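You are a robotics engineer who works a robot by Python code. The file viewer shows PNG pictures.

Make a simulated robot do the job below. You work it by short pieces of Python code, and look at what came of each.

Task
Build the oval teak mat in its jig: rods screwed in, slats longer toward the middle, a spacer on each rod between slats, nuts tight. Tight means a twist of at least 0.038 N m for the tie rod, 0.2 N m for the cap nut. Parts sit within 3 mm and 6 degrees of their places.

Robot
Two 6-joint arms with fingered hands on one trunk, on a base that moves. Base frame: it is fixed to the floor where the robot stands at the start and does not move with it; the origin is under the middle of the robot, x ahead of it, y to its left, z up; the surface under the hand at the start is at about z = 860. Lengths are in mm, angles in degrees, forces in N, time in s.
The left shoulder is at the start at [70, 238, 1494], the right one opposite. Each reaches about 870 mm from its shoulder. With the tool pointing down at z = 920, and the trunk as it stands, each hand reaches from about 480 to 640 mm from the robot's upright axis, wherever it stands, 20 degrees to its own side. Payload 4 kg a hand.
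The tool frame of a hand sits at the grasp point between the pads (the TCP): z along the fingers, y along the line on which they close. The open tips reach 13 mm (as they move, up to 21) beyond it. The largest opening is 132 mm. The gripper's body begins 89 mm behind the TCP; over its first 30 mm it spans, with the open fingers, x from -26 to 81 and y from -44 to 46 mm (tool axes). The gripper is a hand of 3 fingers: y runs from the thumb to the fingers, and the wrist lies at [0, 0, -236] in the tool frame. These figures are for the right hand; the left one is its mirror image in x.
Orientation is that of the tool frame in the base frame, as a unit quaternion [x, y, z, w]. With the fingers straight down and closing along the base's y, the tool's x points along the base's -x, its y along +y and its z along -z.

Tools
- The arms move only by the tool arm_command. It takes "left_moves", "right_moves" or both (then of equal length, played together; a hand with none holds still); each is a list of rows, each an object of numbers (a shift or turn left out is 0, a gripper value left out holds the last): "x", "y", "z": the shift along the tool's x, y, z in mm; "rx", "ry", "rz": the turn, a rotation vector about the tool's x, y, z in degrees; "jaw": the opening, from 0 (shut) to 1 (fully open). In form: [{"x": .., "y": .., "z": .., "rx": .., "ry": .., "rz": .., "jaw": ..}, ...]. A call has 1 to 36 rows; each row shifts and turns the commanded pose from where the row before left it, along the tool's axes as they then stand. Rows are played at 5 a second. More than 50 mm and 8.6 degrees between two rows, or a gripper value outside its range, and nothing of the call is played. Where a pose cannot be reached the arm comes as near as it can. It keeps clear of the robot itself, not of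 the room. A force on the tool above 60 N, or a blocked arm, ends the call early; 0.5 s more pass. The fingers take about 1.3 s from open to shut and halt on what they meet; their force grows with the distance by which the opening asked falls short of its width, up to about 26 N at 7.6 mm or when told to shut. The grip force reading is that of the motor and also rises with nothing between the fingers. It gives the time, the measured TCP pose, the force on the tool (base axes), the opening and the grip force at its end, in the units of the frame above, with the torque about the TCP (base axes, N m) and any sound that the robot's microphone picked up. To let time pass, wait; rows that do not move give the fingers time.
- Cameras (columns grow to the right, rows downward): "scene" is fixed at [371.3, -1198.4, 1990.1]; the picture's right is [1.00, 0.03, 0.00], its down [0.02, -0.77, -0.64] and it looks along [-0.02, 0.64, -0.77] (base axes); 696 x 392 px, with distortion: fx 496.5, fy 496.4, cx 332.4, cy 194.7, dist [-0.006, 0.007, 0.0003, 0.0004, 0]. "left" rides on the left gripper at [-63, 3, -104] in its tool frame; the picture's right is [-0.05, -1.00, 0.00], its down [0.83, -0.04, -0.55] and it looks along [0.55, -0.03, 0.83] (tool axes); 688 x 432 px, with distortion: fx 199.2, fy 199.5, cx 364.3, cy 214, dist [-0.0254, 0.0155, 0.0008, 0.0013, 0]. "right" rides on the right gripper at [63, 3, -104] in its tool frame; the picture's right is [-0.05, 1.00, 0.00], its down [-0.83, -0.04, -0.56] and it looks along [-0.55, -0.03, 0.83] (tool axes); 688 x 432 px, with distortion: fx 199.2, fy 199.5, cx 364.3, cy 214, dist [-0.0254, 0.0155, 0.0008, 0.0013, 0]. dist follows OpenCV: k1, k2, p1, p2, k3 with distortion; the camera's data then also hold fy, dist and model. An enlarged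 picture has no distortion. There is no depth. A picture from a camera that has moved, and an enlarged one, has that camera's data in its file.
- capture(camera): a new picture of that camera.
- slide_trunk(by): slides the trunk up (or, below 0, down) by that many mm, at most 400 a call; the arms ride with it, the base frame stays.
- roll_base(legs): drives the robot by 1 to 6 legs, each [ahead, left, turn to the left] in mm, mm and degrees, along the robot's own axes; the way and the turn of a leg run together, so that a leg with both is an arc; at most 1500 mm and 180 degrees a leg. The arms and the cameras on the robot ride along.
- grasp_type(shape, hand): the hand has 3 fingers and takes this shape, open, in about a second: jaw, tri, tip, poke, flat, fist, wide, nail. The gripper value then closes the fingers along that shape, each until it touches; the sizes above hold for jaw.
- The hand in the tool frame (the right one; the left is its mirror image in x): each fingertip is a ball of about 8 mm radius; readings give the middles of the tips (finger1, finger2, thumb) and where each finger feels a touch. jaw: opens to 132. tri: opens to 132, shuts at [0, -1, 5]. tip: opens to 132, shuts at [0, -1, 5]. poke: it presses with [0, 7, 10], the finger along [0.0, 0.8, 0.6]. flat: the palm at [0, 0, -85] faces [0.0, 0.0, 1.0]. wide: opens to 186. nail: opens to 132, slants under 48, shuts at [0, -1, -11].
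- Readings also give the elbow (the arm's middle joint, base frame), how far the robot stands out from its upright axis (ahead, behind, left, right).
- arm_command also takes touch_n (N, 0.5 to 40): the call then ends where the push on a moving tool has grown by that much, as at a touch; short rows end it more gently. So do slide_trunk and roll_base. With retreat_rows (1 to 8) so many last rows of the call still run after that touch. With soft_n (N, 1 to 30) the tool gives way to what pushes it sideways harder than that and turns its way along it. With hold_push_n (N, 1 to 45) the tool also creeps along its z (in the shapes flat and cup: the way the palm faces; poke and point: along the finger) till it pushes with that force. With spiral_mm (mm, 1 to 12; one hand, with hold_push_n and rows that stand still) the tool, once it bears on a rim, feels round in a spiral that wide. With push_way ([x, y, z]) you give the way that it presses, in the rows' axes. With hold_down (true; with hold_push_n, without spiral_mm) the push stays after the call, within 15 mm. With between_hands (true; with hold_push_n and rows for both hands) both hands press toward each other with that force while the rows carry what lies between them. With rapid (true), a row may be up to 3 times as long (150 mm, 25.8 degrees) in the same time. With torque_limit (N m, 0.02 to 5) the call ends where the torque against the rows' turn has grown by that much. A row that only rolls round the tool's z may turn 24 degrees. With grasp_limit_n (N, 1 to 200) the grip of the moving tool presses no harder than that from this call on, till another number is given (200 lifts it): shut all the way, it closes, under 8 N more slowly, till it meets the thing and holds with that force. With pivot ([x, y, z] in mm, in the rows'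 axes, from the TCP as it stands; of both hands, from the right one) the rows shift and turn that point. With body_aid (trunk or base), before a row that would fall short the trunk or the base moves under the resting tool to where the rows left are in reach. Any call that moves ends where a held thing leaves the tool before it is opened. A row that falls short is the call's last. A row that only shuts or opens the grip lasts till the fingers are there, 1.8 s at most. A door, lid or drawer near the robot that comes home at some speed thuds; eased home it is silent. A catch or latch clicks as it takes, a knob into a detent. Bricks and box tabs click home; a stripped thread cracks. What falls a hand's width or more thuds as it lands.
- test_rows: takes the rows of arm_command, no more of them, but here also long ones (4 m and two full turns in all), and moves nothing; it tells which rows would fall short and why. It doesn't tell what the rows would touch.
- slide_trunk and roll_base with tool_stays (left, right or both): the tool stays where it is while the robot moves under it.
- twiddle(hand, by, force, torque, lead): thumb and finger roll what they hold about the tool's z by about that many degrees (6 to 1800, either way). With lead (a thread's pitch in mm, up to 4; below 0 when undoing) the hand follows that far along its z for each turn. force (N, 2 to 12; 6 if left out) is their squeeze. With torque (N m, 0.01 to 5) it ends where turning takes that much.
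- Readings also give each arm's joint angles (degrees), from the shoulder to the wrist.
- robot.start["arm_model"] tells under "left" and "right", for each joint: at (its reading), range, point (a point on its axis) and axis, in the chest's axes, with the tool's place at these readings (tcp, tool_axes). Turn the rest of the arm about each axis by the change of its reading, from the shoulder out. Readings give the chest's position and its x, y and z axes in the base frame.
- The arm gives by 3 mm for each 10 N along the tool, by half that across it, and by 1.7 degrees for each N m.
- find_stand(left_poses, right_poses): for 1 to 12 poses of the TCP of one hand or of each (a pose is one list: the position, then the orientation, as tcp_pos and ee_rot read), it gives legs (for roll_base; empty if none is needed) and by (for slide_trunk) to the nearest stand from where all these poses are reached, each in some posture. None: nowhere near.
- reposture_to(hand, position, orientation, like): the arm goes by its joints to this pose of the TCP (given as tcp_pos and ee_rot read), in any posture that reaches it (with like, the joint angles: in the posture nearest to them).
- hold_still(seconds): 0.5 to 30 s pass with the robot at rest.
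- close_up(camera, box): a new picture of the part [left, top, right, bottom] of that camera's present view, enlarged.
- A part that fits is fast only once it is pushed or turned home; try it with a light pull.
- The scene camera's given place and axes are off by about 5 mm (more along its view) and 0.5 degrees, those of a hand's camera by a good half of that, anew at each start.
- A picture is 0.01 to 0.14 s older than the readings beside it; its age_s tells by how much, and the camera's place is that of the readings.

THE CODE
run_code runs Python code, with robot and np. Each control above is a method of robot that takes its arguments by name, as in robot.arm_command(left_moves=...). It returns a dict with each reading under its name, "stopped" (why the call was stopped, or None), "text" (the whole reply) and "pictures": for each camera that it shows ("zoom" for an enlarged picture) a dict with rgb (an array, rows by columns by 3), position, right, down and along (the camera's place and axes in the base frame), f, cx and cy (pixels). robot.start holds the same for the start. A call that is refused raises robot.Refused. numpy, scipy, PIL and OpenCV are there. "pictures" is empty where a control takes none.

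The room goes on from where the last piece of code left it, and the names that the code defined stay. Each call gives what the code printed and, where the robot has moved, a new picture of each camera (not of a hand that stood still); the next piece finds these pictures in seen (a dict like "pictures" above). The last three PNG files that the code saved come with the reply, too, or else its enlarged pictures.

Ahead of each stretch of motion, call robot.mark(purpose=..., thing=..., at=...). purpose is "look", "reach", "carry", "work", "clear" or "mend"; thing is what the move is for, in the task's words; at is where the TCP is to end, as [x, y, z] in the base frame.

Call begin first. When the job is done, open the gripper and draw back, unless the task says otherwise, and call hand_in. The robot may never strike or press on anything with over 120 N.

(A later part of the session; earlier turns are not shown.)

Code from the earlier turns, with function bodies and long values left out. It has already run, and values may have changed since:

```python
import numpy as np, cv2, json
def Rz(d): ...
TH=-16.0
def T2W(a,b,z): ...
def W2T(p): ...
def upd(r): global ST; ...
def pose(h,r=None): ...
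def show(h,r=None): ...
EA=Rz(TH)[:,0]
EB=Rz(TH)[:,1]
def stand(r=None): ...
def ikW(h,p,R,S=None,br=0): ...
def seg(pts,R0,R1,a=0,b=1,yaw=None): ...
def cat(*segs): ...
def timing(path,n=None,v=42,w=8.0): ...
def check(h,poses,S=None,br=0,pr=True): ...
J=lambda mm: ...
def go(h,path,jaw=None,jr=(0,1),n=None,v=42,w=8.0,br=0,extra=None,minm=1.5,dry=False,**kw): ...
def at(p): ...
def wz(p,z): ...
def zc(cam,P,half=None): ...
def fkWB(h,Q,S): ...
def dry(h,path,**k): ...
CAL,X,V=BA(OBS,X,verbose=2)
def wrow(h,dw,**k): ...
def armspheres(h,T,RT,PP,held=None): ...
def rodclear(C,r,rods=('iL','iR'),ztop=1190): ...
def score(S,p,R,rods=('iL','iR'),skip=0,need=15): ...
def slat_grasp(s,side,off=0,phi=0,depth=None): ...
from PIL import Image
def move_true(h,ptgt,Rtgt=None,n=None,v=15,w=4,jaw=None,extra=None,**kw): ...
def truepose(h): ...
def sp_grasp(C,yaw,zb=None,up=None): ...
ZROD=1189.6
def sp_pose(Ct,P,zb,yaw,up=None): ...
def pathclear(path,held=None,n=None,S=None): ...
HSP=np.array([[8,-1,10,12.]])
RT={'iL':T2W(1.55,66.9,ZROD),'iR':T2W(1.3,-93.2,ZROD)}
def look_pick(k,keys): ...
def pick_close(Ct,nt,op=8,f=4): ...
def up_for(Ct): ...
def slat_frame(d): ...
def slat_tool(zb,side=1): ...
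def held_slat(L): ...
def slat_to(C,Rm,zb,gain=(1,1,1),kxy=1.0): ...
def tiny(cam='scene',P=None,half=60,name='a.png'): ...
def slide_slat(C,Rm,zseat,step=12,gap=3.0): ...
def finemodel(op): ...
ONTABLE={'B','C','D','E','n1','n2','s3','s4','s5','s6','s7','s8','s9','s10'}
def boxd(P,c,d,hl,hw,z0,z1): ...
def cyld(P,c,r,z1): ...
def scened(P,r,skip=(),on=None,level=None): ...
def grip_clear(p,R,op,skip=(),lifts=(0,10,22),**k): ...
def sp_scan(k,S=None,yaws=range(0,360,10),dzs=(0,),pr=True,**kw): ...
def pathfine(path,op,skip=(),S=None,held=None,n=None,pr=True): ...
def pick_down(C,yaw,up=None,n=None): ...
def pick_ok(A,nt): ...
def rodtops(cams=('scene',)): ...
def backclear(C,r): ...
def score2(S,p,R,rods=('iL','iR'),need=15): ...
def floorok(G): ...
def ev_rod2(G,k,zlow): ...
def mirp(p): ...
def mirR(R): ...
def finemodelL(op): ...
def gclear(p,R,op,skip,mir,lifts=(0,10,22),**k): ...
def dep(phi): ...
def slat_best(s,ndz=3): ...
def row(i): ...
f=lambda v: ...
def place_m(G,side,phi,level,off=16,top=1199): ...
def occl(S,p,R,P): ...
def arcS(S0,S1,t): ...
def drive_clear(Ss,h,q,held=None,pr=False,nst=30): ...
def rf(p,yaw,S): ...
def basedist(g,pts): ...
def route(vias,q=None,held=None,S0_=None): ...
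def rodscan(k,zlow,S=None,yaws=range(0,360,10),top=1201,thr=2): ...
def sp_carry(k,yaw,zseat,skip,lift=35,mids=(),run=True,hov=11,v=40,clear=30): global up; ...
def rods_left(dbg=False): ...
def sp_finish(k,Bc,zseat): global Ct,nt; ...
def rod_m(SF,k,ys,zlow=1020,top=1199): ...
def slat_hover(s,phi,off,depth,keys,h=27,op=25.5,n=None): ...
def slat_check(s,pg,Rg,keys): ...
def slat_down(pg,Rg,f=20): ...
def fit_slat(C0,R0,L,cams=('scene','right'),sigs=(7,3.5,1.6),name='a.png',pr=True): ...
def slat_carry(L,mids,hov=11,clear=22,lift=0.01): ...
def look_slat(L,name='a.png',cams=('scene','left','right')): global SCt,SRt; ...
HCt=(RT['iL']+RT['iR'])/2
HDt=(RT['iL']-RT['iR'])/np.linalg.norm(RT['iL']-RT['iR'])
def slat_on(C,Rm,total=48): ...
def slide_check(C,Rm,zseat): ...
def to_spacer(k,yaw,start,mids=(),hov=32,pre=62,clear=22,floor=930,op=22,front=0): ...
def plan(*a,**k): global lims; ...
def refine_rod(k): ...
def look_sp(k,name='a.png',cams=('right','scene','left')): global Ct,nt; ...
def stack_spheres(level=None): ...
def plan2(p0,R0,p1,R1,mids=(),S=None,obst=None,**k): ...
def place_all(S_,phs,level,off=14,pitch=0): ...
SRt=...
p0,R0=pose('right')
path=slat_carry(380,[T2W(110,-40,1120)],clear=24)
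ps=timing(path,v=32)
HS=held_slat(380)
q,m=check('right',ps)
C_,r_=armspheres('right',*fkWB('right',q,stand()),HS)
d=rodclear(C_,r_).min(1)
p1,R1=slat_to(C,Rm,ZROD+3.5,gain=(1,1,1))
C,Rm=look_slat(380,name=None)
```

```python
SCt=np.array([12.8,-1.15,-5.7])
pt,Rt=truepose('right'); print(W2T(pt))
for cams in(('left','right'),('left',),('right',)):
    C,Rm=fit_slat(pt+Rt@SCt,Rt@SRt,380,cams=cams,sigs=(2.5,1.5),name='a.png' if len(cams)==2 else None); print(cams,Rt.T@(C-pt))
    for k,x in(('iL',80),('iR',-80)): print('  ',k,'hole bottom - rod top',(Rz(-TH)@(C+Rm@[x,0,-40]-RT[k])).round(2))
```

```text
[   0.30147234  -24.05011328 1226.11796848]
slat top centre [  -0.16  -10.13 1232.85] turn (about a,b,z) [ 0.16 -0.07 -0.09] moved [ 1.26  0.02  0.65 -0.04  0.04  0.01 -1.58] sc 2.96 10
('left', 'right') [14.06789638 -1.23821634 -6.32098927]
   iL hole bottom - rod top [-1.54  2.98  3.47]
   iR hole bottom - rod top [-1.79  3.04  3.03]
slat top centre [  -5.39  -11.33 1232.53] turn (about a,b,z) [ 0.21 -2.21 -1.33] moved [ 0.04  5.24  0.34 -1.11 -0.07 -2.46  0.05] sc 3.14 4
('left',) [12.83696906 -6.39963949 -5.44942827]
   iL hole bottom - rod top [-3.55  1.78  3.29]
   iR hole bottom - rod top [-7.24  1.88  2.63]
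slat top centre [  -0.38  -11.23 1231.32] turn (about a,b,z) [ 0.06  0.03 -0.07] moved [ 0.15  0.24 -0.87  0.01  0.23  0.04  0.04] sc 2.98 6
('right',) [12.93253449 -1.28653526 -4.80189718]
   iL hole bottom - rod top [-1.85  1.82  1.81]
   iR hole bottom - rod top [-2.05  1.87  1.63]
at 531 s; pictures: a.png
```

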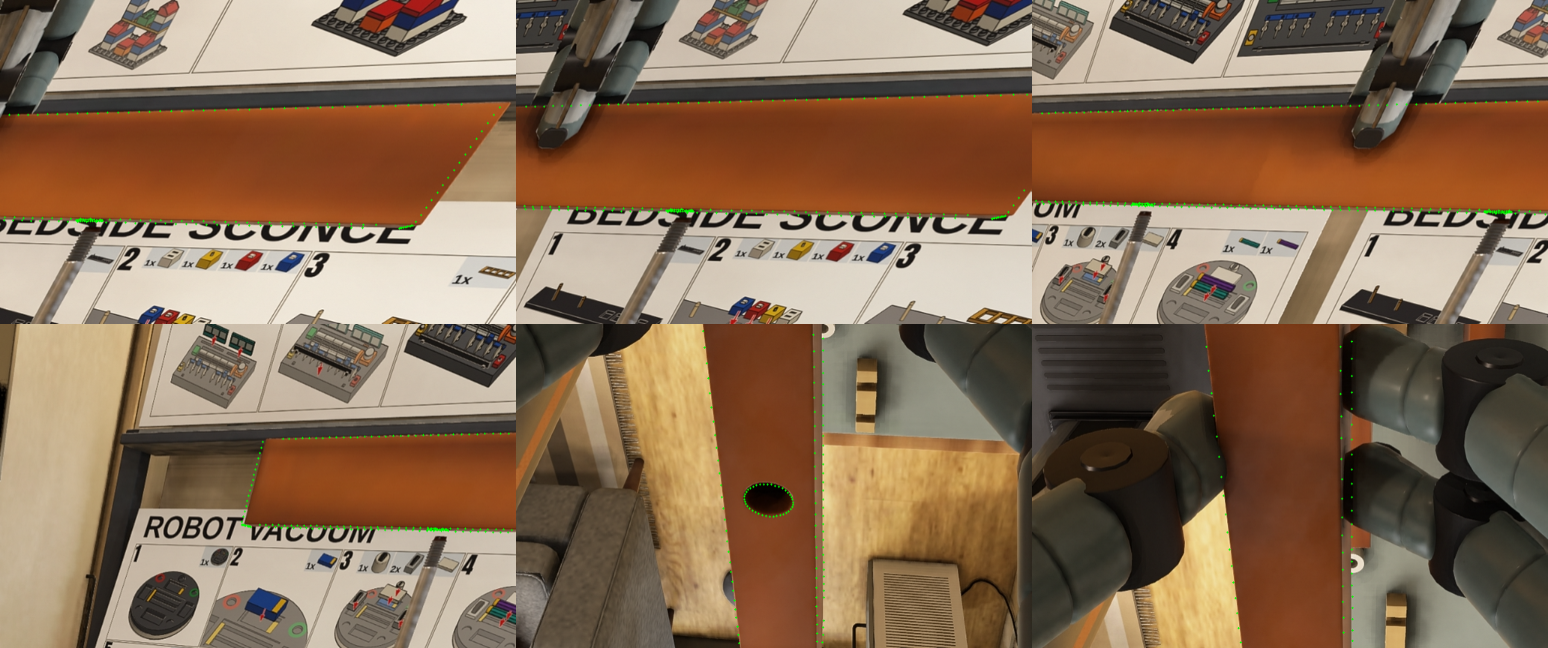

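```python
C,Rm=fit_slat(pt+Rt@SCt,Rt@SRt,380,cams=('left','right'),sigs=(2.5,1.5),name=None)
C=C-EB*1.6; SCt=Rt.T@(C-pt); SRt=Rt.T@Rm
ok=slat_on(C,Rm,50)
C,Rm=look_slat(380,name=None)
Image.fromarray(np.hstack([cv2.resize(zc(c,P_,h)['rgb'],(688,400)) for c,P_,h in(('right',RT['iR'],70),('left',HCt,57))])).save('a.png')
```

```text
slat top centre [  -0.16  -10.13 1232.85] turn (about a,b,z) [ 0.16 -0.06 -0.09] moved [ 1.25  0.02  0.65 -0.03  0.03  0.01 -1.56] sc 2.96 10
right 12 rows; min margin 7.0 at 0 [  14.   63.  106.   74. -108.  108.] max joint step 0.6 end [   9.   59.  105.   68. -104.  105.]
right t 533.5 stop: None p [ 393.4 -349.2 1175.3] T [   1.3  -24.8 1175.3] z [-0.1    0.052 -0.994] x [0.272 0.962 0.023] 
   F [0.3, -0.2, -2.3] M [-0.01, 0.0, -0.01] open 15.1 grip 23.8 tips [[12.9, 15.1, 5.4], [-12.2, 15.1, 4.7], [0.1, -15.6, 4.4]] q [11.0, 56.9, 0.0, 104.3, 66.3, -105.8, 103.8]
    {'right_touch': [[11.5, 9.4, 6.4], [-12.6, 10.4, 6.3], [-0.1, -10.6, 3.3]], "right joints allow a turn about the tool's z of": [60.0, -270.0]}
right [('s4', [-0.3, 0.5]), ('Dl', [-0.8, 0.3])] -> [ 0.95  0.    0.55 -0.   -0.04  0.06] res 1.5
left cam turn [0.156 0.068 0.166] sc 2.76
slat top centre [   1.19  -11.13 1182.31] turn (about a,b,z) [0.08 0.3  0.45] moved [ 0.92  0.03 -0.36  0.11 -0.03  0.03 -1.12] sc 2.20 14
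   iL hole bottom - rod top [ -1.2    1.93 -47.17] hole top [-0.99  1.87 -7.17]
   iR hole bottom - rod top [  0.06   1.98 -47.4 ] hole top [ 0.27  1.92 -7.4 ]
   in tool [13.38 -1.23 -5.97] [-6.23 -1.11 -0.05]
at 533 s; pictures: scene, right, a.png
```

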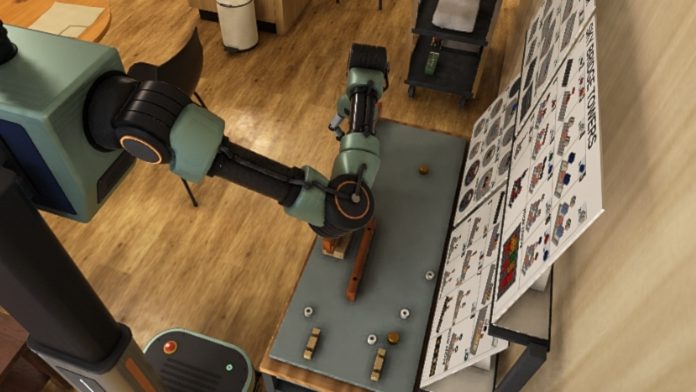

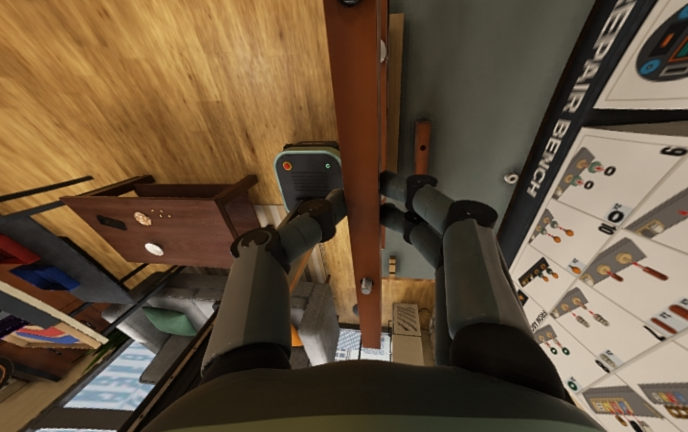

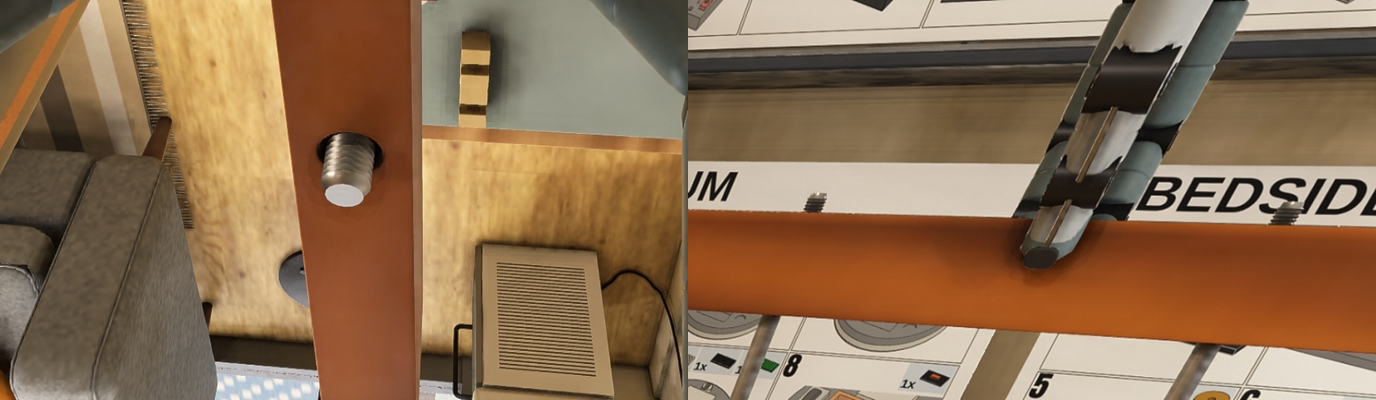

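```python
C=C-EB*1.0
if slide_check(C,Rm,1032.7)>4:
    slide_slat(C,Rm,1032.7,gap=2.5)
    C,Rm=look_slat(380,name=None)
    tiny('left',wz(HCt,1040),80)
```

```text
right 9 rows; min margin 11.3 at 0 [   9.   59.  104.   68. -104.  104.] max joint step 1.8 end [  4.  47.  96.  54. -97.  96.]
[50. 50. 50. 39. 28. 19. 11.  8.  8.] [ 2  2  2 12 12 12 12 12 12]
right 12 rows; min margin 11.6 at 0 [   9.   59.  104.   68. -103.  104.] max joint step 1.5 end [  4.  47.  96.  54. -96.  96.]
right t 536.3 stop: None p [ 393.3 -348.8 1068.5] T [   1.1  -24.4 1068.5] z [-0.094  0.049 -0.994] x [0.279 0.96  0.021] 
   F [0.2, 0.2, -2.4] M [0.0, -0.02, -0.05] open 15.1 grip 23.9 tips [[12.9, 15.1, 5.4], [-12.2, 15.1, 4.7], [0.1, -15.6, 4.4]] q [4.8, 46.2, 0.0, 96.6, 52.6, -97.5, 95.4]
    {'left_mean force': [-0.35, -0.24, -0.57], 'right_mean force': [0.27, 0.08, -2.38], 'right_touch': [[12.3, 10.5, 5.7], [-11.8, 10.2, 6.2], [0.0, -10.0, 2.4]], "right joints allow a turn about the tool's z of": [70.0, -260.0]}
right [('s4', [-1.4, -0.8]), ('Dl', [-1.3, -0.8])] -> [ 0.86 -0.38 -0.2   0.06  0.08  0.01] res 0.5
left cam turn [0.135 0.078 0.141] sc 2.62
slat top centre [   2.24  -12.53 1074.01] turn (about a,b,z) [-0.09 -0.37  0.06] moved [ 0.34  0.01 -0.38 -0.08  0.64  0.19 -0.73] sc 2.04 13
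   iL hole bottom - rod top [   0.87    0.41 -155.71] hole top [   0.61    0.47 -115.72]
   iR hole bottom - rod top [   1.02    0.46 -155.45] hole top [   0.76    0.52 -115.46]
   in tool [13.71 -1.19 -5.58] [-6.39 -1.44 -0.13]
at 536 s; pictures: scene, right, a.png
```

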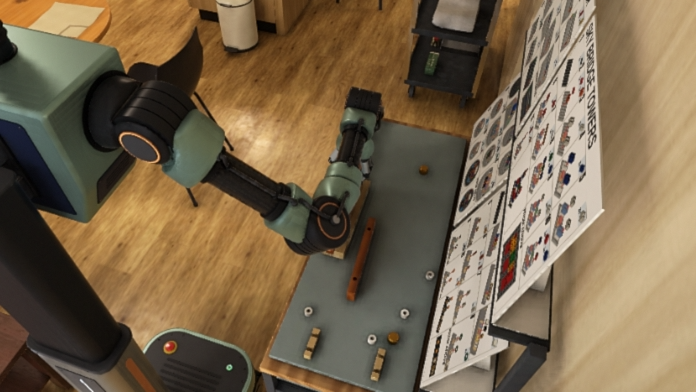

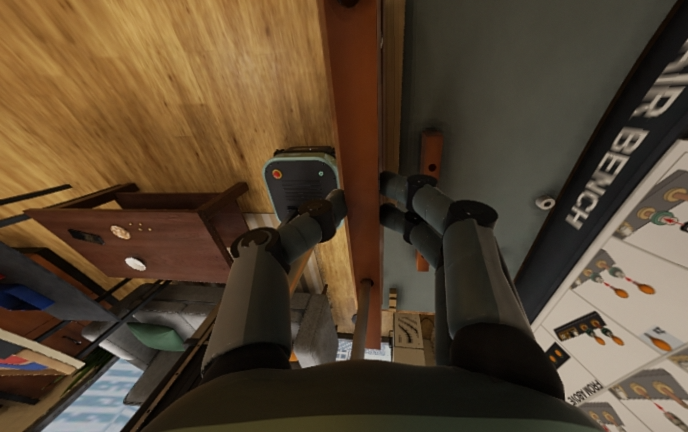

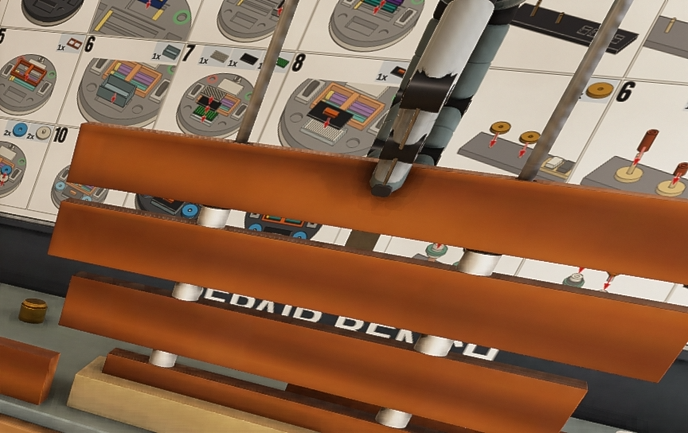

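```python
r=upd(robot.arm_command(right_moves=[wrow('right',-EA*0.6+[0,0,-1.6]),wrow('right',[0,0,-1.2]),{},{}])); show('right')
robot.mark(purpose='clear',thing='slat',at=at(pose('right')[0]+[0,0,45]))
r=upd(robot.arm_command(right_moves=[{'jaw':J(28)}])); show('right'); LEVEL=3
for k in('s4','s6','s7','s9'): print(k); sp_scan(k,yaws=range(100,260,10))
rodscan('iL',1072,top=1201,yaws=range(150,260,10),thr=3); rodscan('iR',1072,top=1199,yaws=range(0,360,10),thr=1)
tiny('left',wz(HCt,1040),80)
```

```text
right t 537.2 stop: None p [ 394.4 -349.8 1067.4] T [   2.4  -25.1 1067.4] z [-0.092  0.049 -0.995] x [0.279 0.96  0.021] 
   F [0.4, -0.6, -0.4] M [-0.04, 0.01, -0.01] open 15.1 grip 24.1 tips [[12.9, 15.1, 5.4], [-12.2, 15.1, 4.7], [0.1, -15.6, 4.4]] q [4.8, 45.9, 0.0, 96.4, 52.3, -97.3, 95.3]
    {'left_mean force': [0.57, 0.1, -0.22], 'right_mean force': [0.15, 0.34, -0.91], 'right_touch': [[11.9, 10.5, 5.0], [-12.2, 9.0, 6.2], [0.4, -10.1, 2.5]], "right joints allow a turn about the tool's z of": [70.0, -260.0]}
right t 538.4 stop: None p [ 393.  -350.3 1066. ] T [   1.2  -26.  1066. ] z [-0.093  0.05  -0.994] x [0.279 0.96  0.022] 
   F [0.4, 0.6, 0.1] M [-0.01, -0.01, -0.02] open 27.5 grip 0.0 tips [[11.9, 22.0, 6.2], [-12.1, 20.9, 4.4], [-0.3, -22.9, 4.1]] q [4.7, 45.8, 0.0, 96.3, 52.2, -97.2, 95.2]
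    {'left_mean force': [0.11, -0.3, 0.12], 'right_mean force': [0.09, 0.0, 0.48], "right joints allow a turn about the tool's z of": [70.0, -260.0]}
s4
110 clear -15.1 back [6.7]
120 clear -10.2 back [11.3]
130 clear -5.9 back [14.5]
140 clear -1.8 back [16.7]
150 clear 2.1 back [16.8]
160 clear 6.3 back [15.9]
170 clear 10.7 back [15.1]
180 clear 8.3 back [14.4]
190 clear -0.2 back [13.9]
200 clear -9.0 back [13.5]
210 clear -17.0 back [13.4]
220 clear -24.1 back [11.5]
230 clear -29.9 back [7.]
s6
100 clear 18.8 back [14.]
110 clear 22.6 back [13.4]
120 clear 27.3 back [12.6]
130 clear 26.2 n2 [11.7]
140 clear 21.2 n2 [10.8]
150 clear 17.6 n2 [9.9]
160 clear 16.0 n2 [9.1]
170 clear 16.5 n2 [8.3]
180 clear 19.3 n2 [7.7]
190 clear 24.3 n2 [7.4]
200 clear 29.4 back [7.3]
210 clear 21.4 back [7.5]
220 clear 14.4 back [7.9]
230 clear 8.5 back [8.4]
240 clear 4.1 back [9.1]
250 clear 1.2 back [7.9]
s7
100 clear 4.5 n2 [10.]
110 clear 3.1 n2 [9.6]
120 clear 2.6 n2 [9.2]
130 clear 3.4 n2 [6.6]
140 clear 4.8 n2 [3.2]
s9
100 clear 27.8 rack0 [24.1]
110 clear 32.0 rack0 [22.9]
120 clear 34.7 rack0 [20.4]
130 clear 31.2 rack0 [17.7]
140 clear 28.0 rack0 [14.9]
150 clear 24.5 rack0 [12.]
160 clear 19.8 rack0 [9.2]
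170 clear 14.7 rack0 [6.4]
180 clear 9.5 rack0 [3.8]
190 clear 5.0 rack0 [1.4]
   iL 190 3.7 [  22.   36.  109.   22. -111.  -24.] occl [37.]
   iL 200 8.6 [  19.   41.  110.   30. -106.  -30.] occl [23.]
   iL 210 13.9 [  17.   46.  110.   38. -101.  -36.] occl [9.]
   iL 220 15.7 [ 15.  51. 110.  46. -96. -44.] occl [-4.]
   iL 230 13.8 [ 14.  54. 108.  53. -91. -53.] occl [-14.]
   iL 240 12.5 [ 13.  57. 106.  59. -88. -64.] occl [-20.]
   iL 250 12.0 [ 14.  58. 103.  64. -87. -75.] occl [-20.]
at 538 s; pictures: scene, right, a.png
```

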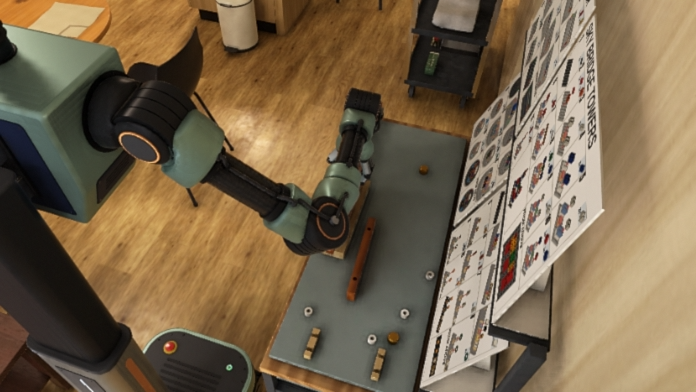

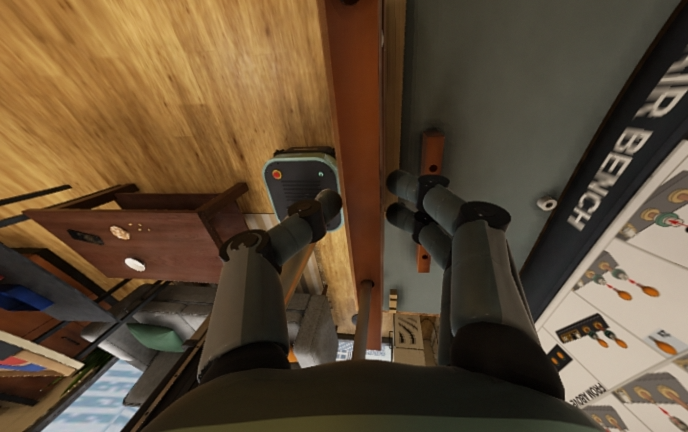

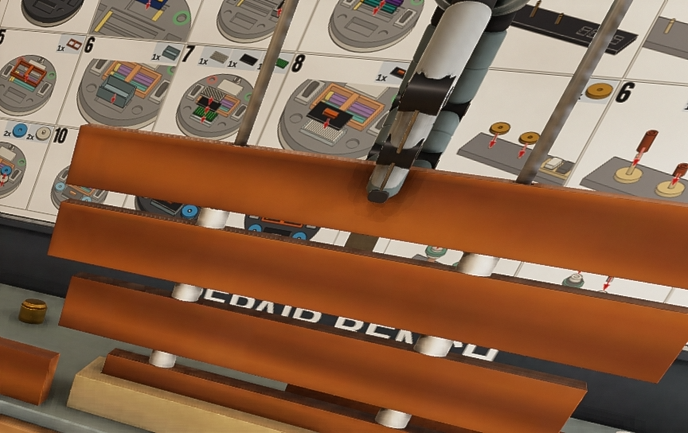

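```python
def stackclear(C_,r_,level=None):
    level=LEVEL if level is None else level
    return np.min([boxd(C_,HCt,HDt,L/2,10,876.7+52*i,916.7+52*i) for i,L in enumerate([240,328,380,380,328,240][:level+1])],0)-r_
def pick_all(p,R,S,level):
    q,m=ikW('right',p,R,S); C_,r_=armspheres('right',*fkWB('right',q[None],S)); return round(m,1),round(stackclear(C_[0],r_,level).min()),round(rodclear(C_,r_).min())
SA=stand(); SB_=SA+[0,0,-13.5,0]
for k,ys in(('s4',(165,170,175)),('s6',(130,160,190,200)),('s7',(130,140,160,180,200,220,240,260)),('s9',(140,160,170,180,230,250))):
    for y in ys: print(k,y,np.round(grip_clear(*sp_grasp(X[k],y),22,(k,))[0],1),[(n_,[tuple(map(float,pick_all(*sp_grasp(X[k],y),S_,l))) for l in(3,4)]) for n_,S_ in(('A',SA),('B',SB_))])
print('D',[(ph,tuple(map(float,pick_all(*slat_grasp('D',1,13,ph,10),SA,4)))) for ph in(-20,-15,-10,-5,0)])
```

```text
s4 165 8.6 [('A', [(17.4, 110.0, 130.0), (17.4, 101.0, 130.0)]), ('B', [(15.3, 98.0, 129.0), (15.3, 92.0, 129.0)])]
s4 170 10.7 [('A', [(17.0, 114.0, 136.0), (17.0, 106.0, 136.0)]), ('B', [(15.6, 102.0, 135.0), (15.6, 97.0, 135.0)])]
s4 175 11.9 [('A', [(16.7, 118.0, 142.0), (16.7, 112.0, 142.0)]), ('B', [(15.7, 107.0, 142.0), (15.7, 103.0, 142.0)])]
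s6 130 26.2 [('A', [(14.6, 74.0, 143.0), (14.6, 74.0, 143.0)]), ('B', [(22.5, 73.0, 138.0), (22.5, 73.0, 138.0)])]
s6 160 16.0 [('A', [(12.6, 102.0, 184.0), (12.6, 102.0, 184.0)]), ('B', [(19.8, 97.0, 180.0), (19.8, 97.0, 180.0)])]
s6 190 24.3 [('A', [(11.2, 146.0, 207.0), (11.2, 146.0, 207.0)]), ('B', [(17.2, 141.0, 207.0), (17.2, 141.0, 207.0)])]
s6 200 29.4 [('A', [(11.1, 158.0, 209.0), (11.1, 158.0, 209.0)]), ('B', [(16.6, 156.0, 209.0), (16.6, 156.0, 209.0)])]
s7 130 3.4 [('A', [(13.0, 97.0, 196.0), (13.0, 97.0, 196.0)]), ('B', [(19.7, 96.0, 196.0), (19.7, 96.0, 196.0)])]
s7 140 4.8 [('A', [(10.3, 108.0, 210.0), (10.3, 108.0, 210.0)]), ('B', [(18.9, 108.0, 210.0), (18.9, 108.0, 210.0)])]
s7 160 4.9 [('A', [(4.9, 139.0, 232.0), (4.9, 139.0, 232.0)]), ('B', [(16.9, 139.0, 232.0), (16.9, 139.0, 232.0)])]
s7 180 -2.2 [('A', [(1.0, 153.0, 234.0), (1.0, 153.0, 234.0)]), ('B', [(14.9, 153.0, 234.0), (14.9, 153.0, 234.0)])]
s7 200 -10.3 [('A', [(-0.9, 157.0, 240.0), (-0.9, 157.0, 240.0)]), ('B', [(13.2, 157.0, 240.0), (13.2, 157.0, 240.0)])]
s7 220 -4.3 [('A', [(-0.2, 159.0, 245.0), (-0.2, 159.0, 245.0)]), ('B', [(12.3, 159.0, 245.0), (12.3, 159.0, 245.0)])]
s7 240 0.7 [('A', [(-6.1, 166.0, 252.0), (-6.1, 166.0, 252.0)]), ('B', [(12.2, 166.0, 252.0), (12.2, 166.0, 252.0)])]
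s7 260 -5.3 [('A', [(-0.7, 177.0, 260.0), (-0.7, 177.0, 260.0)]), ('B', [(11.4, 177.0, 260.0), (11.4, 177.0, 260.0)])]
s9 140 28.0 [('A', [(17.5, 73.0, 166.0), (17.5, 73.0, 166.0)]), ('B', [(24.9, 73.0, 166.0), (24.9, 73.0, 166.0)])]
s9 160 19.8 [('A', [(12.2, 76.0, 172.0), (12.2, 76.0, 172.0)]), ('B', [(26.1, 76.0, 172.0), (26.1, 76.0, 172.0)])]
s9 170 14.7 [('A', [(9.6, 77.0, 173.0), (9.6, 77.0, 173.0)]), ('B', [(23.7, 77.0, 173.0), (23.7, 77.0, 173.0)])]
s9 180 9.5 [('A', [(7.3, 79.0, 176.0), (7.3, 79.0, 176.0)]), ('B', [(21.6, 79.0, 176.0), (21.6, 79.0, 176.0)])]
s9 230 13.9 [('A', [(0.1, 106.0, 195.0), (0.1, 106.0, 195.0)]), ('B', [(16.7, 106.0, 195.0), (16.7, 106.0, 195.0)])]
s9 250 26.4 [('A', [(-0.1, 114.0, 206.0), (-0.1, 114.0, 206.0)]), ('B', [(17.9, 114.0, 206.0), (17.9, 114.0, 206.0)])]
D [(-20, (16.5, 25.0, 59.0)), (-15, (16.1, 20.0, 56.0)), (-10, (16.0, 15.0, 53.0)), (-5, (16.2, 10.0, 51.0)), (0, (16.8, 6.0, 41.0))]
at 538 s; pictures: none, as the robot has not moved
```

```python
def pathstack(path,held=None,n=None,S=None):
    S=stand() if S is None else S; ps=timing(path,n); q,m=check('right',ps,S,pr=False); C_,r_=armspheres('right',*fkWB('right',q,S),held)
    print('stack clear',np.array([stackclear(c,r_).min() for c in C_]).round())
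path,pg=to_spacer('s4',173,np.array([0,0,46.]),op=26,front=8,mids=[T2W(130,-40,1100)]); pathstack(path)
```

```text
plan len 314 rot 105 floor 23.1 back 25 obst 22.0 zmax 1112 m 10.1 cost 13.1
   plan len 314 rot 105 floor 23.1 back 25 obst 22.0 zmax 1112 m 10.2 cost 13.1
right 17 rows; min margin 10.2 at 12 [-21.  62.  83.  45. -59.   8.] max joint step 10.8 end [-18.  54.  68.  41. -43. -17.]
rod clear [  9.  22.  30.  25.  26.  37.  53.  70.  68.  65.  68.  75.  88. 105. 123. 131. 133.]
tcp [[1, -26, 1083], [35, -33, 1099], [78, -45, 1075], [113, -59, 1051], [146, -75, 1026], [179, -93, 1001], [212, -109, 977], [244, -126, 954], [256, -128, 921]]
stack:3 stack:9 stack:26 stack:21 stack:14 stack:15 stack:20 stack:25 stack:32 stack:37 stack:42 stack:49 stack:58 stack:68 stack:68 stack:65 stack:63 stack:62 stack:63 stack:66 stack:70 back:74 back:65 back:56 back:47 back:39 back:30 back:20 back:17 back:16
every row is in reach
stack clear [ -4.  24.  21.  21.  26.  38.  49.  66.  65.  62.  65.  73.  85.  99. 114. 121. 119.]
at 538 s; pictures: scene
```

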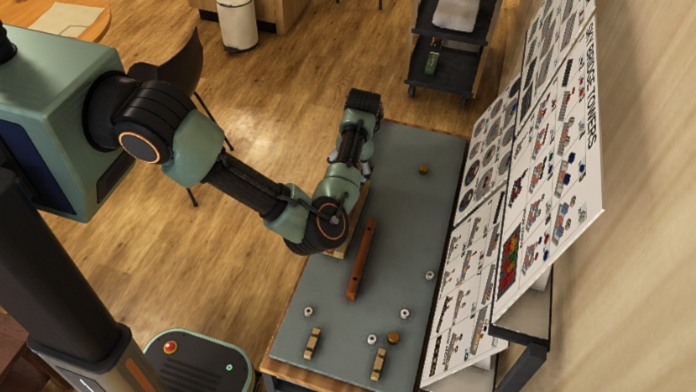

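```python
robot.mark(purpose='reach',thing='spacer',at=at(pg))
r=go('right',path,jaw=(27.5,22),jr=(0.4,0.45),v=32,extra=[{}])
C=look_pick('s4',['s4','s6']); pt,Rt=truepose('right'); print(W2T(pt),W2T(pg))
```

```text
right 18 rows; min margin 10.2 at 13 [-21.  62.  82.  45. -57.   6.] max joint step 9.9 end [-18.  54.  68.  41. -43. -17.]
right t 542.4 stop: None p [ 610.5 -518.7  920.4] T [ 256.7 -127.9  920.4] z [ 0.392  0.102 -0.914] x [-0.918  0.108 -0.382] 
   F [-0.4, 0.0, 0.3] M [0.02, 0.04, 0.01] open 23.6 grip 0.1 tips [[12.0, 19.1, 5.2], [-12.4, 19.2, 5.8], [0.5, -20.1, 3.9]] q [-16.7, 53.6, 0.0, 68.3, 40.0, -44.6, -18.0]
    {"right joints allow a turn about the tool's z of": [190.0, -150.0]}
   err [ 0.9  0.3 -0.9] [-0.19 -0.14  0.19]
right [('s4', [-2.2, -0.7]), ('s6', [-1.9, 1.0])] -> [ 0.31  1.58  0.01 -0.03  0.03 -0.05] res 0.5
s4 [ 259.9  -128.21  884.48] [-0.   -0.07  9.52  4.72 11.88] 3.24
[ 256.47818117 -127.85717597  921.40589361] [ 263.77182329 -128.23624955  889.28635918]
at 542 s; pictures: scene, right, a.png
```

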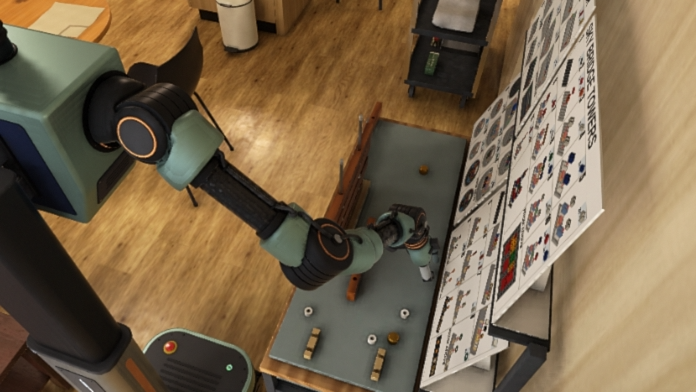

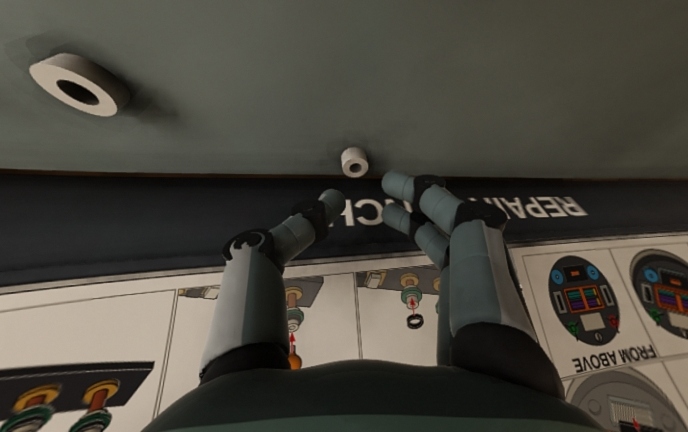

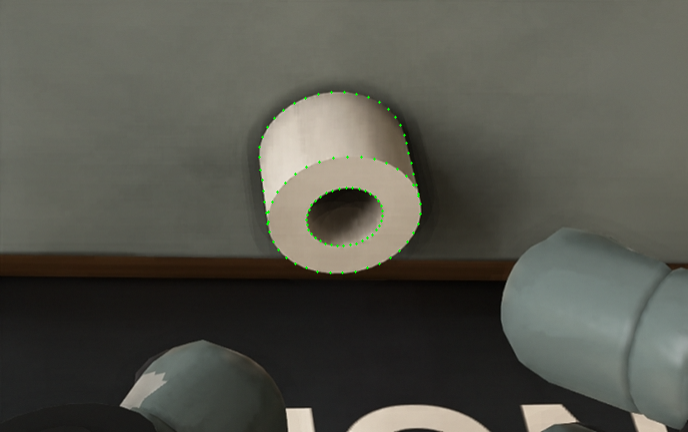

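```python
Ct,nt,A=pick_down(C,173)
if pick_ok(A,nt):
    Ct,nt=pick_close(Ct,nt); ONTABLE.discard('s4'); up=up_for(Ct); S=stand()
    for y in range(190,216,4):
        print(y,[round(score2(S[None],*sp_pose(Ct,RT['iL'],z,y,up),rods=('iR',))[0],1) for z in(1201,1192,1130,1072)],occl(S[None],*sp_pose(Ct,RT['iL'],1200,y,up),RT['iL']).round())
    p0,R0=pose('right'); p1,R1=sp_pose(Ct,RT['iL'],ZROD+11,199,up); pa=p0+[0,0,32]-EA*12
    path=cat(seg([p0,p0+[0,0,14],pa],R0,R0),plan2(pa,R0,p1,R1,[T2W(150,30,1180),T2W(170,0,1100)],held=HSP,clear=32,ends=(0.08,0.8))); ps=pathclear(path,HSP); pathfine(path,12); pathstack(path,HSP); dry('right',path)
```

```text
right 6 rows; min margin 14.3 at 0 [-17.  53.  67.  41. -43. -19.] max joint step 2.5 end [-11.  48.  58.  39. -40. -26.]
right t 544.3 stop: None p [ 616.3 -522.9  889.7] T [ 263.4 -130.3  889.7] z [ 0.391  0.108 -0.914] x [-0.918  0.111 -0.38 ] 
   F [-0.4, -0.3, 4.9] M [-0.1, 0.0, 0.02] open 22.1 grip 0.1 tips [[12.0, 19.1, 5.2], [-12.4, 19.2, 5.8], [0.3, -19.3, 4.4]] q [-10.0, 48.2, 0.0, 57.8, 39.1, -41.0, -26.3]
    {'left_mean force': [0.03, 0.04, 0.04], 'right_mean force': [0.59, -0.43, 4.01], 'right_touch': [None, None, [4.1, -21.4, 14.7]], "right joints allow a turn about the tool's z of": [200.0, -140.0]}
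top [ 259.54 -128.36  884.25] n [-0.003 -0.002  1.   ] sc 3.26 tool [6.22 1.61 4.22] [-0.376  0.139 -0.916] tilt 0.2
grip point in tool [6.79 1.4  5.59] off [0.79 1.4  0.99] high by 1.01 F [0.59, -0.43, 4.01]
right t 545.6 stop: None p [ 616.8 -524.1  888.6] T [ 264.2 -131.4  888.6] z [ 0.391  0.105 -0.914] x [-0.918  0.113 -0.38 ] 
   F [0.7, -1.3, 4.2] M [-0.1, 0.04, 0.01] open 12.5 grip 3.7 tips [[11.6, 14.1, 4.7], [-11.4, 9.7, 4.2], [0.2, -15.4, 4.5]] q [-10.0, 48.2, 0.0, 57.7, 39.1, -41.0, -26.3]
    {'left_mean force': [-0.14, -0.08, 0.13], 'right_mean force': [0.11, -2.63, 4.9], 'right_touch': [[10.4, 9.3, 7.0], None, [3.7, -12.3, 8.8]], "right joints allow a turn about the tool's z of": [200.0, -140.0]}
top [ 261.84 -129.29  883.79] n [-0.025  0.037  0.999] sc 2.61 tool [4.27 0.78 3.72] [-0.359  0.179 -0.916] tilt 2.5
  tip height over top -1.1  from axis 15.2
  tip height over top 6.8  from axis 16.7
  tip height over top -2.2  from axis 16.6
190 [np.float64(4.1), np.float64(5.4), np.float64(14.2), np.float64(22.8)] [38.]
194 [np.float64(6.0), np.float64(7.3), np.float64(16.0), np.float64(24.1)] [32.]
198 [np.float64(8.1), np.float64(9.3), np.float64(17.8), np.float64(23.7)] [26.]
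202 [np.float64(10.3), np.float64(11.5), np.float64(19.7), np.float64(23.6)] [21.]
206 [np.float64(12.5), np.float64(13.7), np.float64(20.8), np.float64(23.2)] [15.]
210 [np.float64(14.8), np.float64(16.0), np.float64(20.0), np.float64(22.5)] [10.]
214 [np.float64(16.6), np.float64(16.8), np.float64(19.1), np.float64(21.7)] [4.]
   plan len 473 rot 37 floor 33.0 back 18 obst 31.2 zmax 1229 m 4.1 cost 11.3
   plan len 473 rot 37 floor 33.0 back 18 obst 31.2 zmax 1229 m 4.1 cost 11.3
   plan len 473 rot 37 floor 33.0 back 18 obst 31.2 zmax 1229 m 4.1 cost 11.3
right 15 rows; min margin 4.1 at 6 [-17.  74.  98.  50. -73.  -6.] max joint step 8.9 end [  19.   41.  111.   30. -106.  -29.]
rod clear [139. 127. 106.  85.  74.  66.  49.  36.  37.  53.  57.  42.  30.   7.  -1.]
tcp [[261, -131, 904], [240, -116, 966], [207, -91, 1031], [170, -57, 1089], [133, -24, 1148], [91, 3, 1206], [34, 44, 1228], [5, 67, 1218]]
back:11 back:16 back:18 back:22 back:31 back:42 back:54 back:66 back:79 stack:80 stack:80 stack:81 stack:86 stack:93 stack:101 stack:111 stack:116 stack:116 stack:118 stack:120 stack:124 stack:129 stack:134 stack:139 stack:142 stack:141 stack:139 stack:135 stack:132 stack:130
stack clear [119. 117. 109.  93.  81.  81.  93. 110. 111. 120. 131. 137. 132. 125. 121.]
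every row is in reach
at 546 s; pictures: scene, right, a.png
```

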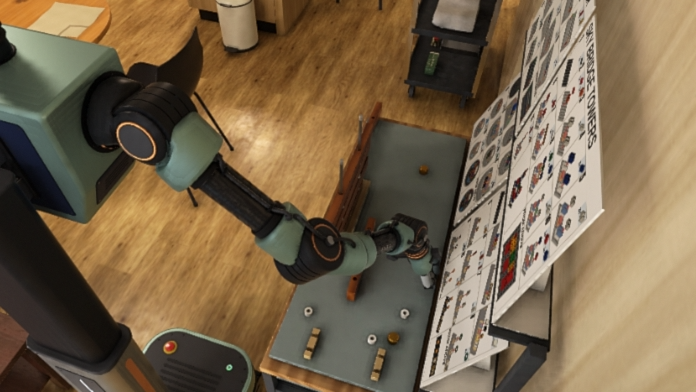

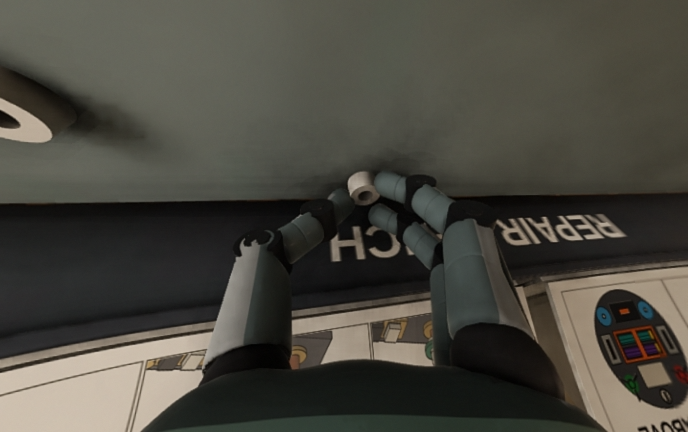

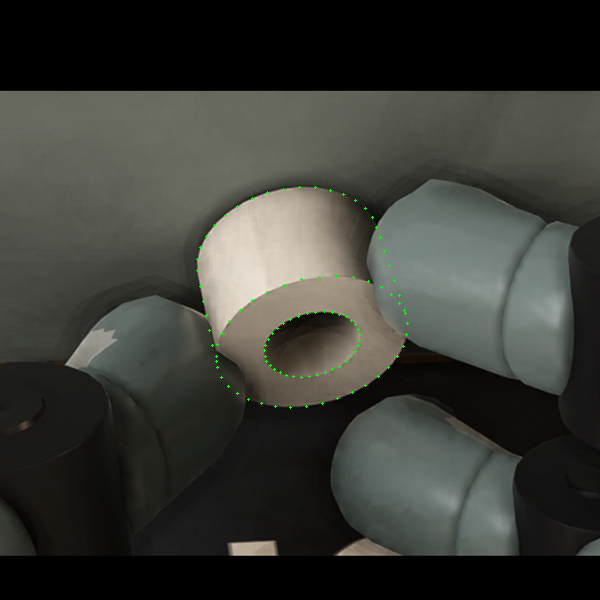

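```python
robot.mark(purpose='carry',thing='spacer',at=at(sp_pose(Ct,RT['iL'],1072.7,199,up)[0]))
go('right',path,v=36,extra=[{}])
KS=['s9','s6','s7','Dr','Dl']; KH=['s9','Dr','s6','s7','Dl']
Bc=look_sp('iL')
```

```text
right 17 rows; min margin 4.1 at 7 [-17.  74.  98.  50. -73.  -6.] max joint step 8.4 end [  19.   41.  111.   30. -106.  -29.]
right t 550.0 stop: None p [ 423.1 -258.6 1218.6] T [   4.9   70.5 1218.6] z [ 0.308  0.271 -0.912] x [-0.874 -0.298 -0.384] 
   F [0.6, -0.2, -0.1] M [0.0, 0.02, -0.01] open 10.5 grip 2.9 tips [[11.6, 14.1, 4.7], [-11.4, 9.7, 4.2], [-0.5, -14.1, 4.1]] q [20.7, 39.0, 0.0, 109.7, 27.6, -107.4, -30.3]
    {'right_touch': [[8.8, 8.3, 5.7], None, [3.3, -8.0, 4.2]], "right joints allow a turn about the tool's z of": [200.0, -140.0]}
   err [0.3 3.1 1.1] [-0.06  0.1  -0.18]
right [('Dl', [-1.5, 0.4])] -> [-0.31  0.4   0.12 -0.08 -0.03 -0.09] res 0.2
left cam turn [0.05  0.134 0.09 ] sc 2.95
hand camera vs rod [-0.44  1.05] sc 2.41
top [   0.98   69.46 1213.98] n [-0.043  0.013  0.999] sc 2.05 tool [4.35 1.14 4.09] [-0.357  0.18  -0.917] tilt 2.6
bottom - rod top [-0.16  2.3  12.39]
at 550 s; pictures: scene, right, a.png
```

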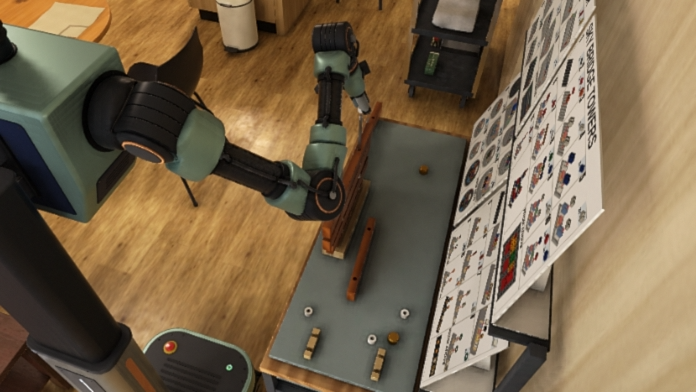

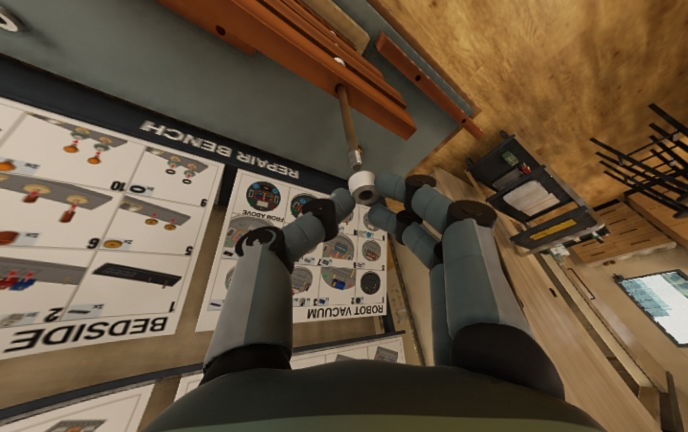

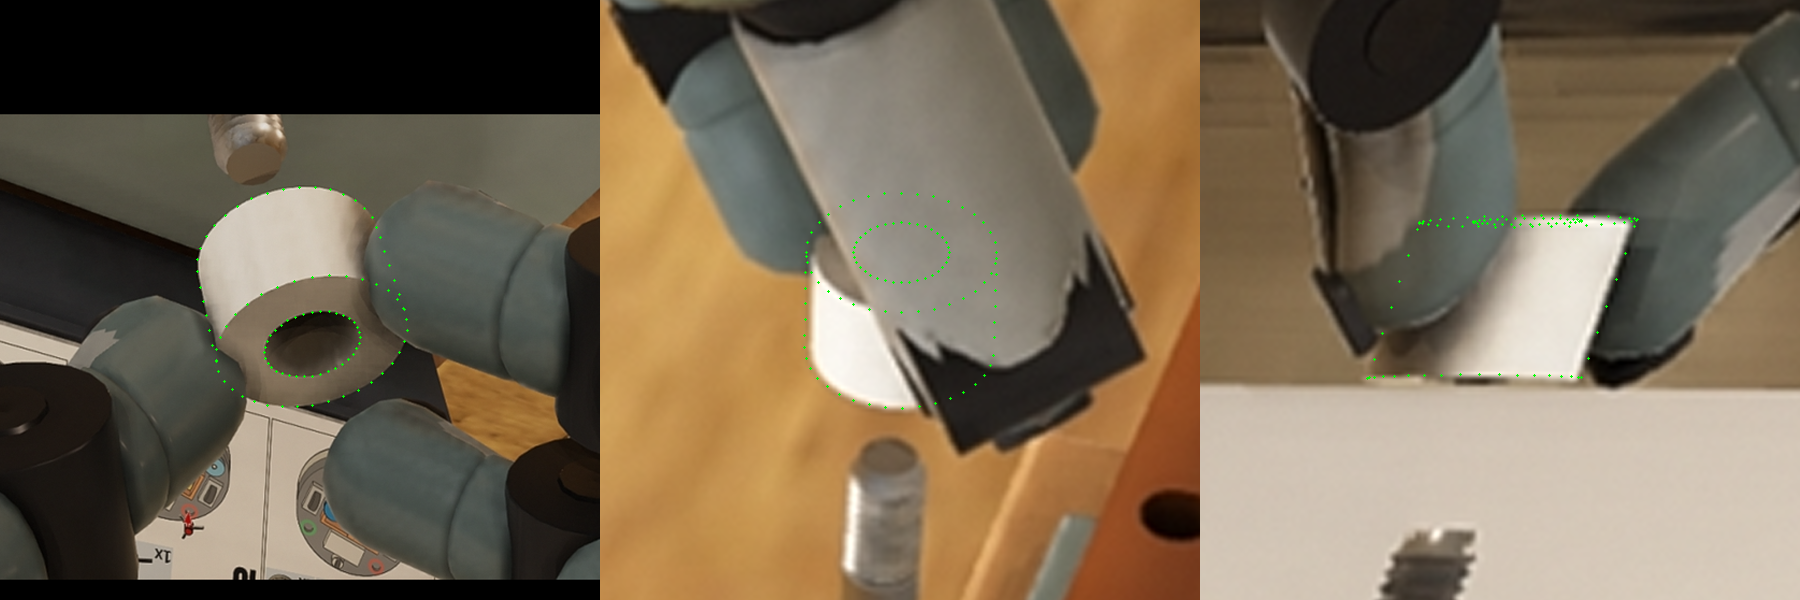

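```python
gap=sp_finish('iL',Bc,1072.7)
```

```text
right t 550.9 stop: None p [ 423.9 -262.  1208.7] T [   6.6   67.4 1208.7] z [ 0.308  0.271 -0.912] x [-0.874 -0.298 -0.384] 
   F [-0.1, -0.3, 0.6] M [0.01, -0.01, 0.04] open 10.5 grip 3.3 tips [[11.6, 14.1, 4.7], [-11.4, 9.7, 4.2], [-0.5, -14.1, 4.1]] q [19.0, 39.5, 0.0, 109.8, 27.9, -105.8, -29.8]
    {'right_touch': [[8.6, 9.3, 4.6], None, [3.2, -8.0, 4.8]], "right joints allow a turn about the tool's z of": [200.0, -140.0]}
right [('Dl', [0.0, -0.7])] -> [ 0.2   0.02  0.16 -0.02  0.05  0.02] res 0.1
left cam turn [0.132 0.158 0.098] sc 2.96
hand camera vs rod [-0.03  2.34] sc 2.22
top [   2.77   67.15 1204.28] n [-0.045  0.017  0.999] sc 2.08 tool [4.25 1.09 4.4 ] [-0.357  0.184 -0.916] tilt 2.7
bottom - rod top [ 1.65 -0.05  2.7 ]
right t 552.4 stop: None p [ 422.2 -261.5 1195.1] T [   4.8   67.4 1195.1] z [ 0.308  0.271 -0.912] x [-0.874 -0.298 -0.384] 
   F [-0.3, -0.1, 0.3] M [0.02, 0.0, 0.0] open 10.5 grip 2.8 tips [[11.6, 14.1, 4.7], [-11.4, 9.7, 4.2], [-0.5, -14.1, 4.1]] q [17.7, 38.4, 0.0, 109.1, 26.5, -104.1, -30.2]
    {'right_touch': [[9.2, 9.4, 5.0], None, [2.0, -7.4, 4.1]], "right joints allow a turn about the tool's z of": [200.0, -140.0]}
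right no features
left cam turn [0.135 0.145 0.105] sc 2.97
hand camera vs rod [-0.74 -0.24] sc 2.28
top [   2.1    68.3  1190.41] n [-0.036  0.019  0.999] sc 2.04 tool [3.88 1.02 5.2 ] [-0.366  0.18  -0.913] tilt 2.3
bottom - rod top [  0.88   1.08 -11.18]
True
right 20 rows; min margin 11.4 at 0 [  17.   40.  110.   28. -104.  -29.] max joint step 0.8 end [  8.  33. 102.  20. -89. -32.]
right t 555.1 stop: None p [ 422.5 -261.3 1090. ] T [   5.    67.7 1090. ] z [ 0.308  0.273 -0.911] x [-0.874 -0.297 -0.384] 
   F [0.5, -0.5, 1.1] M [0.03, 0.03, -0.01] open 10.6 grip 3.1 tips [[11.6, 14.1, 4.7], [-11.4, 9.7, 4.2], [-0.5, -14.1, 4.1]] q [9.3, 31.7, 0.0, 101.1, 18.4, -89.2, -33.1]
    {'right_touch': [[8.8, 9.4, 5.2], None, [3.2, -8.5, 3.6]], "right joints allow a turn about the tool's z of": [200.0, -140.0]}
right no features
left cam turn [0.127 0.154 0.085] sc 2.93
top [   2.09   67.83 1084.17] n [-0.004  0.01   1.   ] sc 2.40 tool [4.   1.03 4.51] [-0.385  0.155 -0.91 ] tilt 0.6
above seat -0.5
at 555 s; pictures: scene, right, a.png
```

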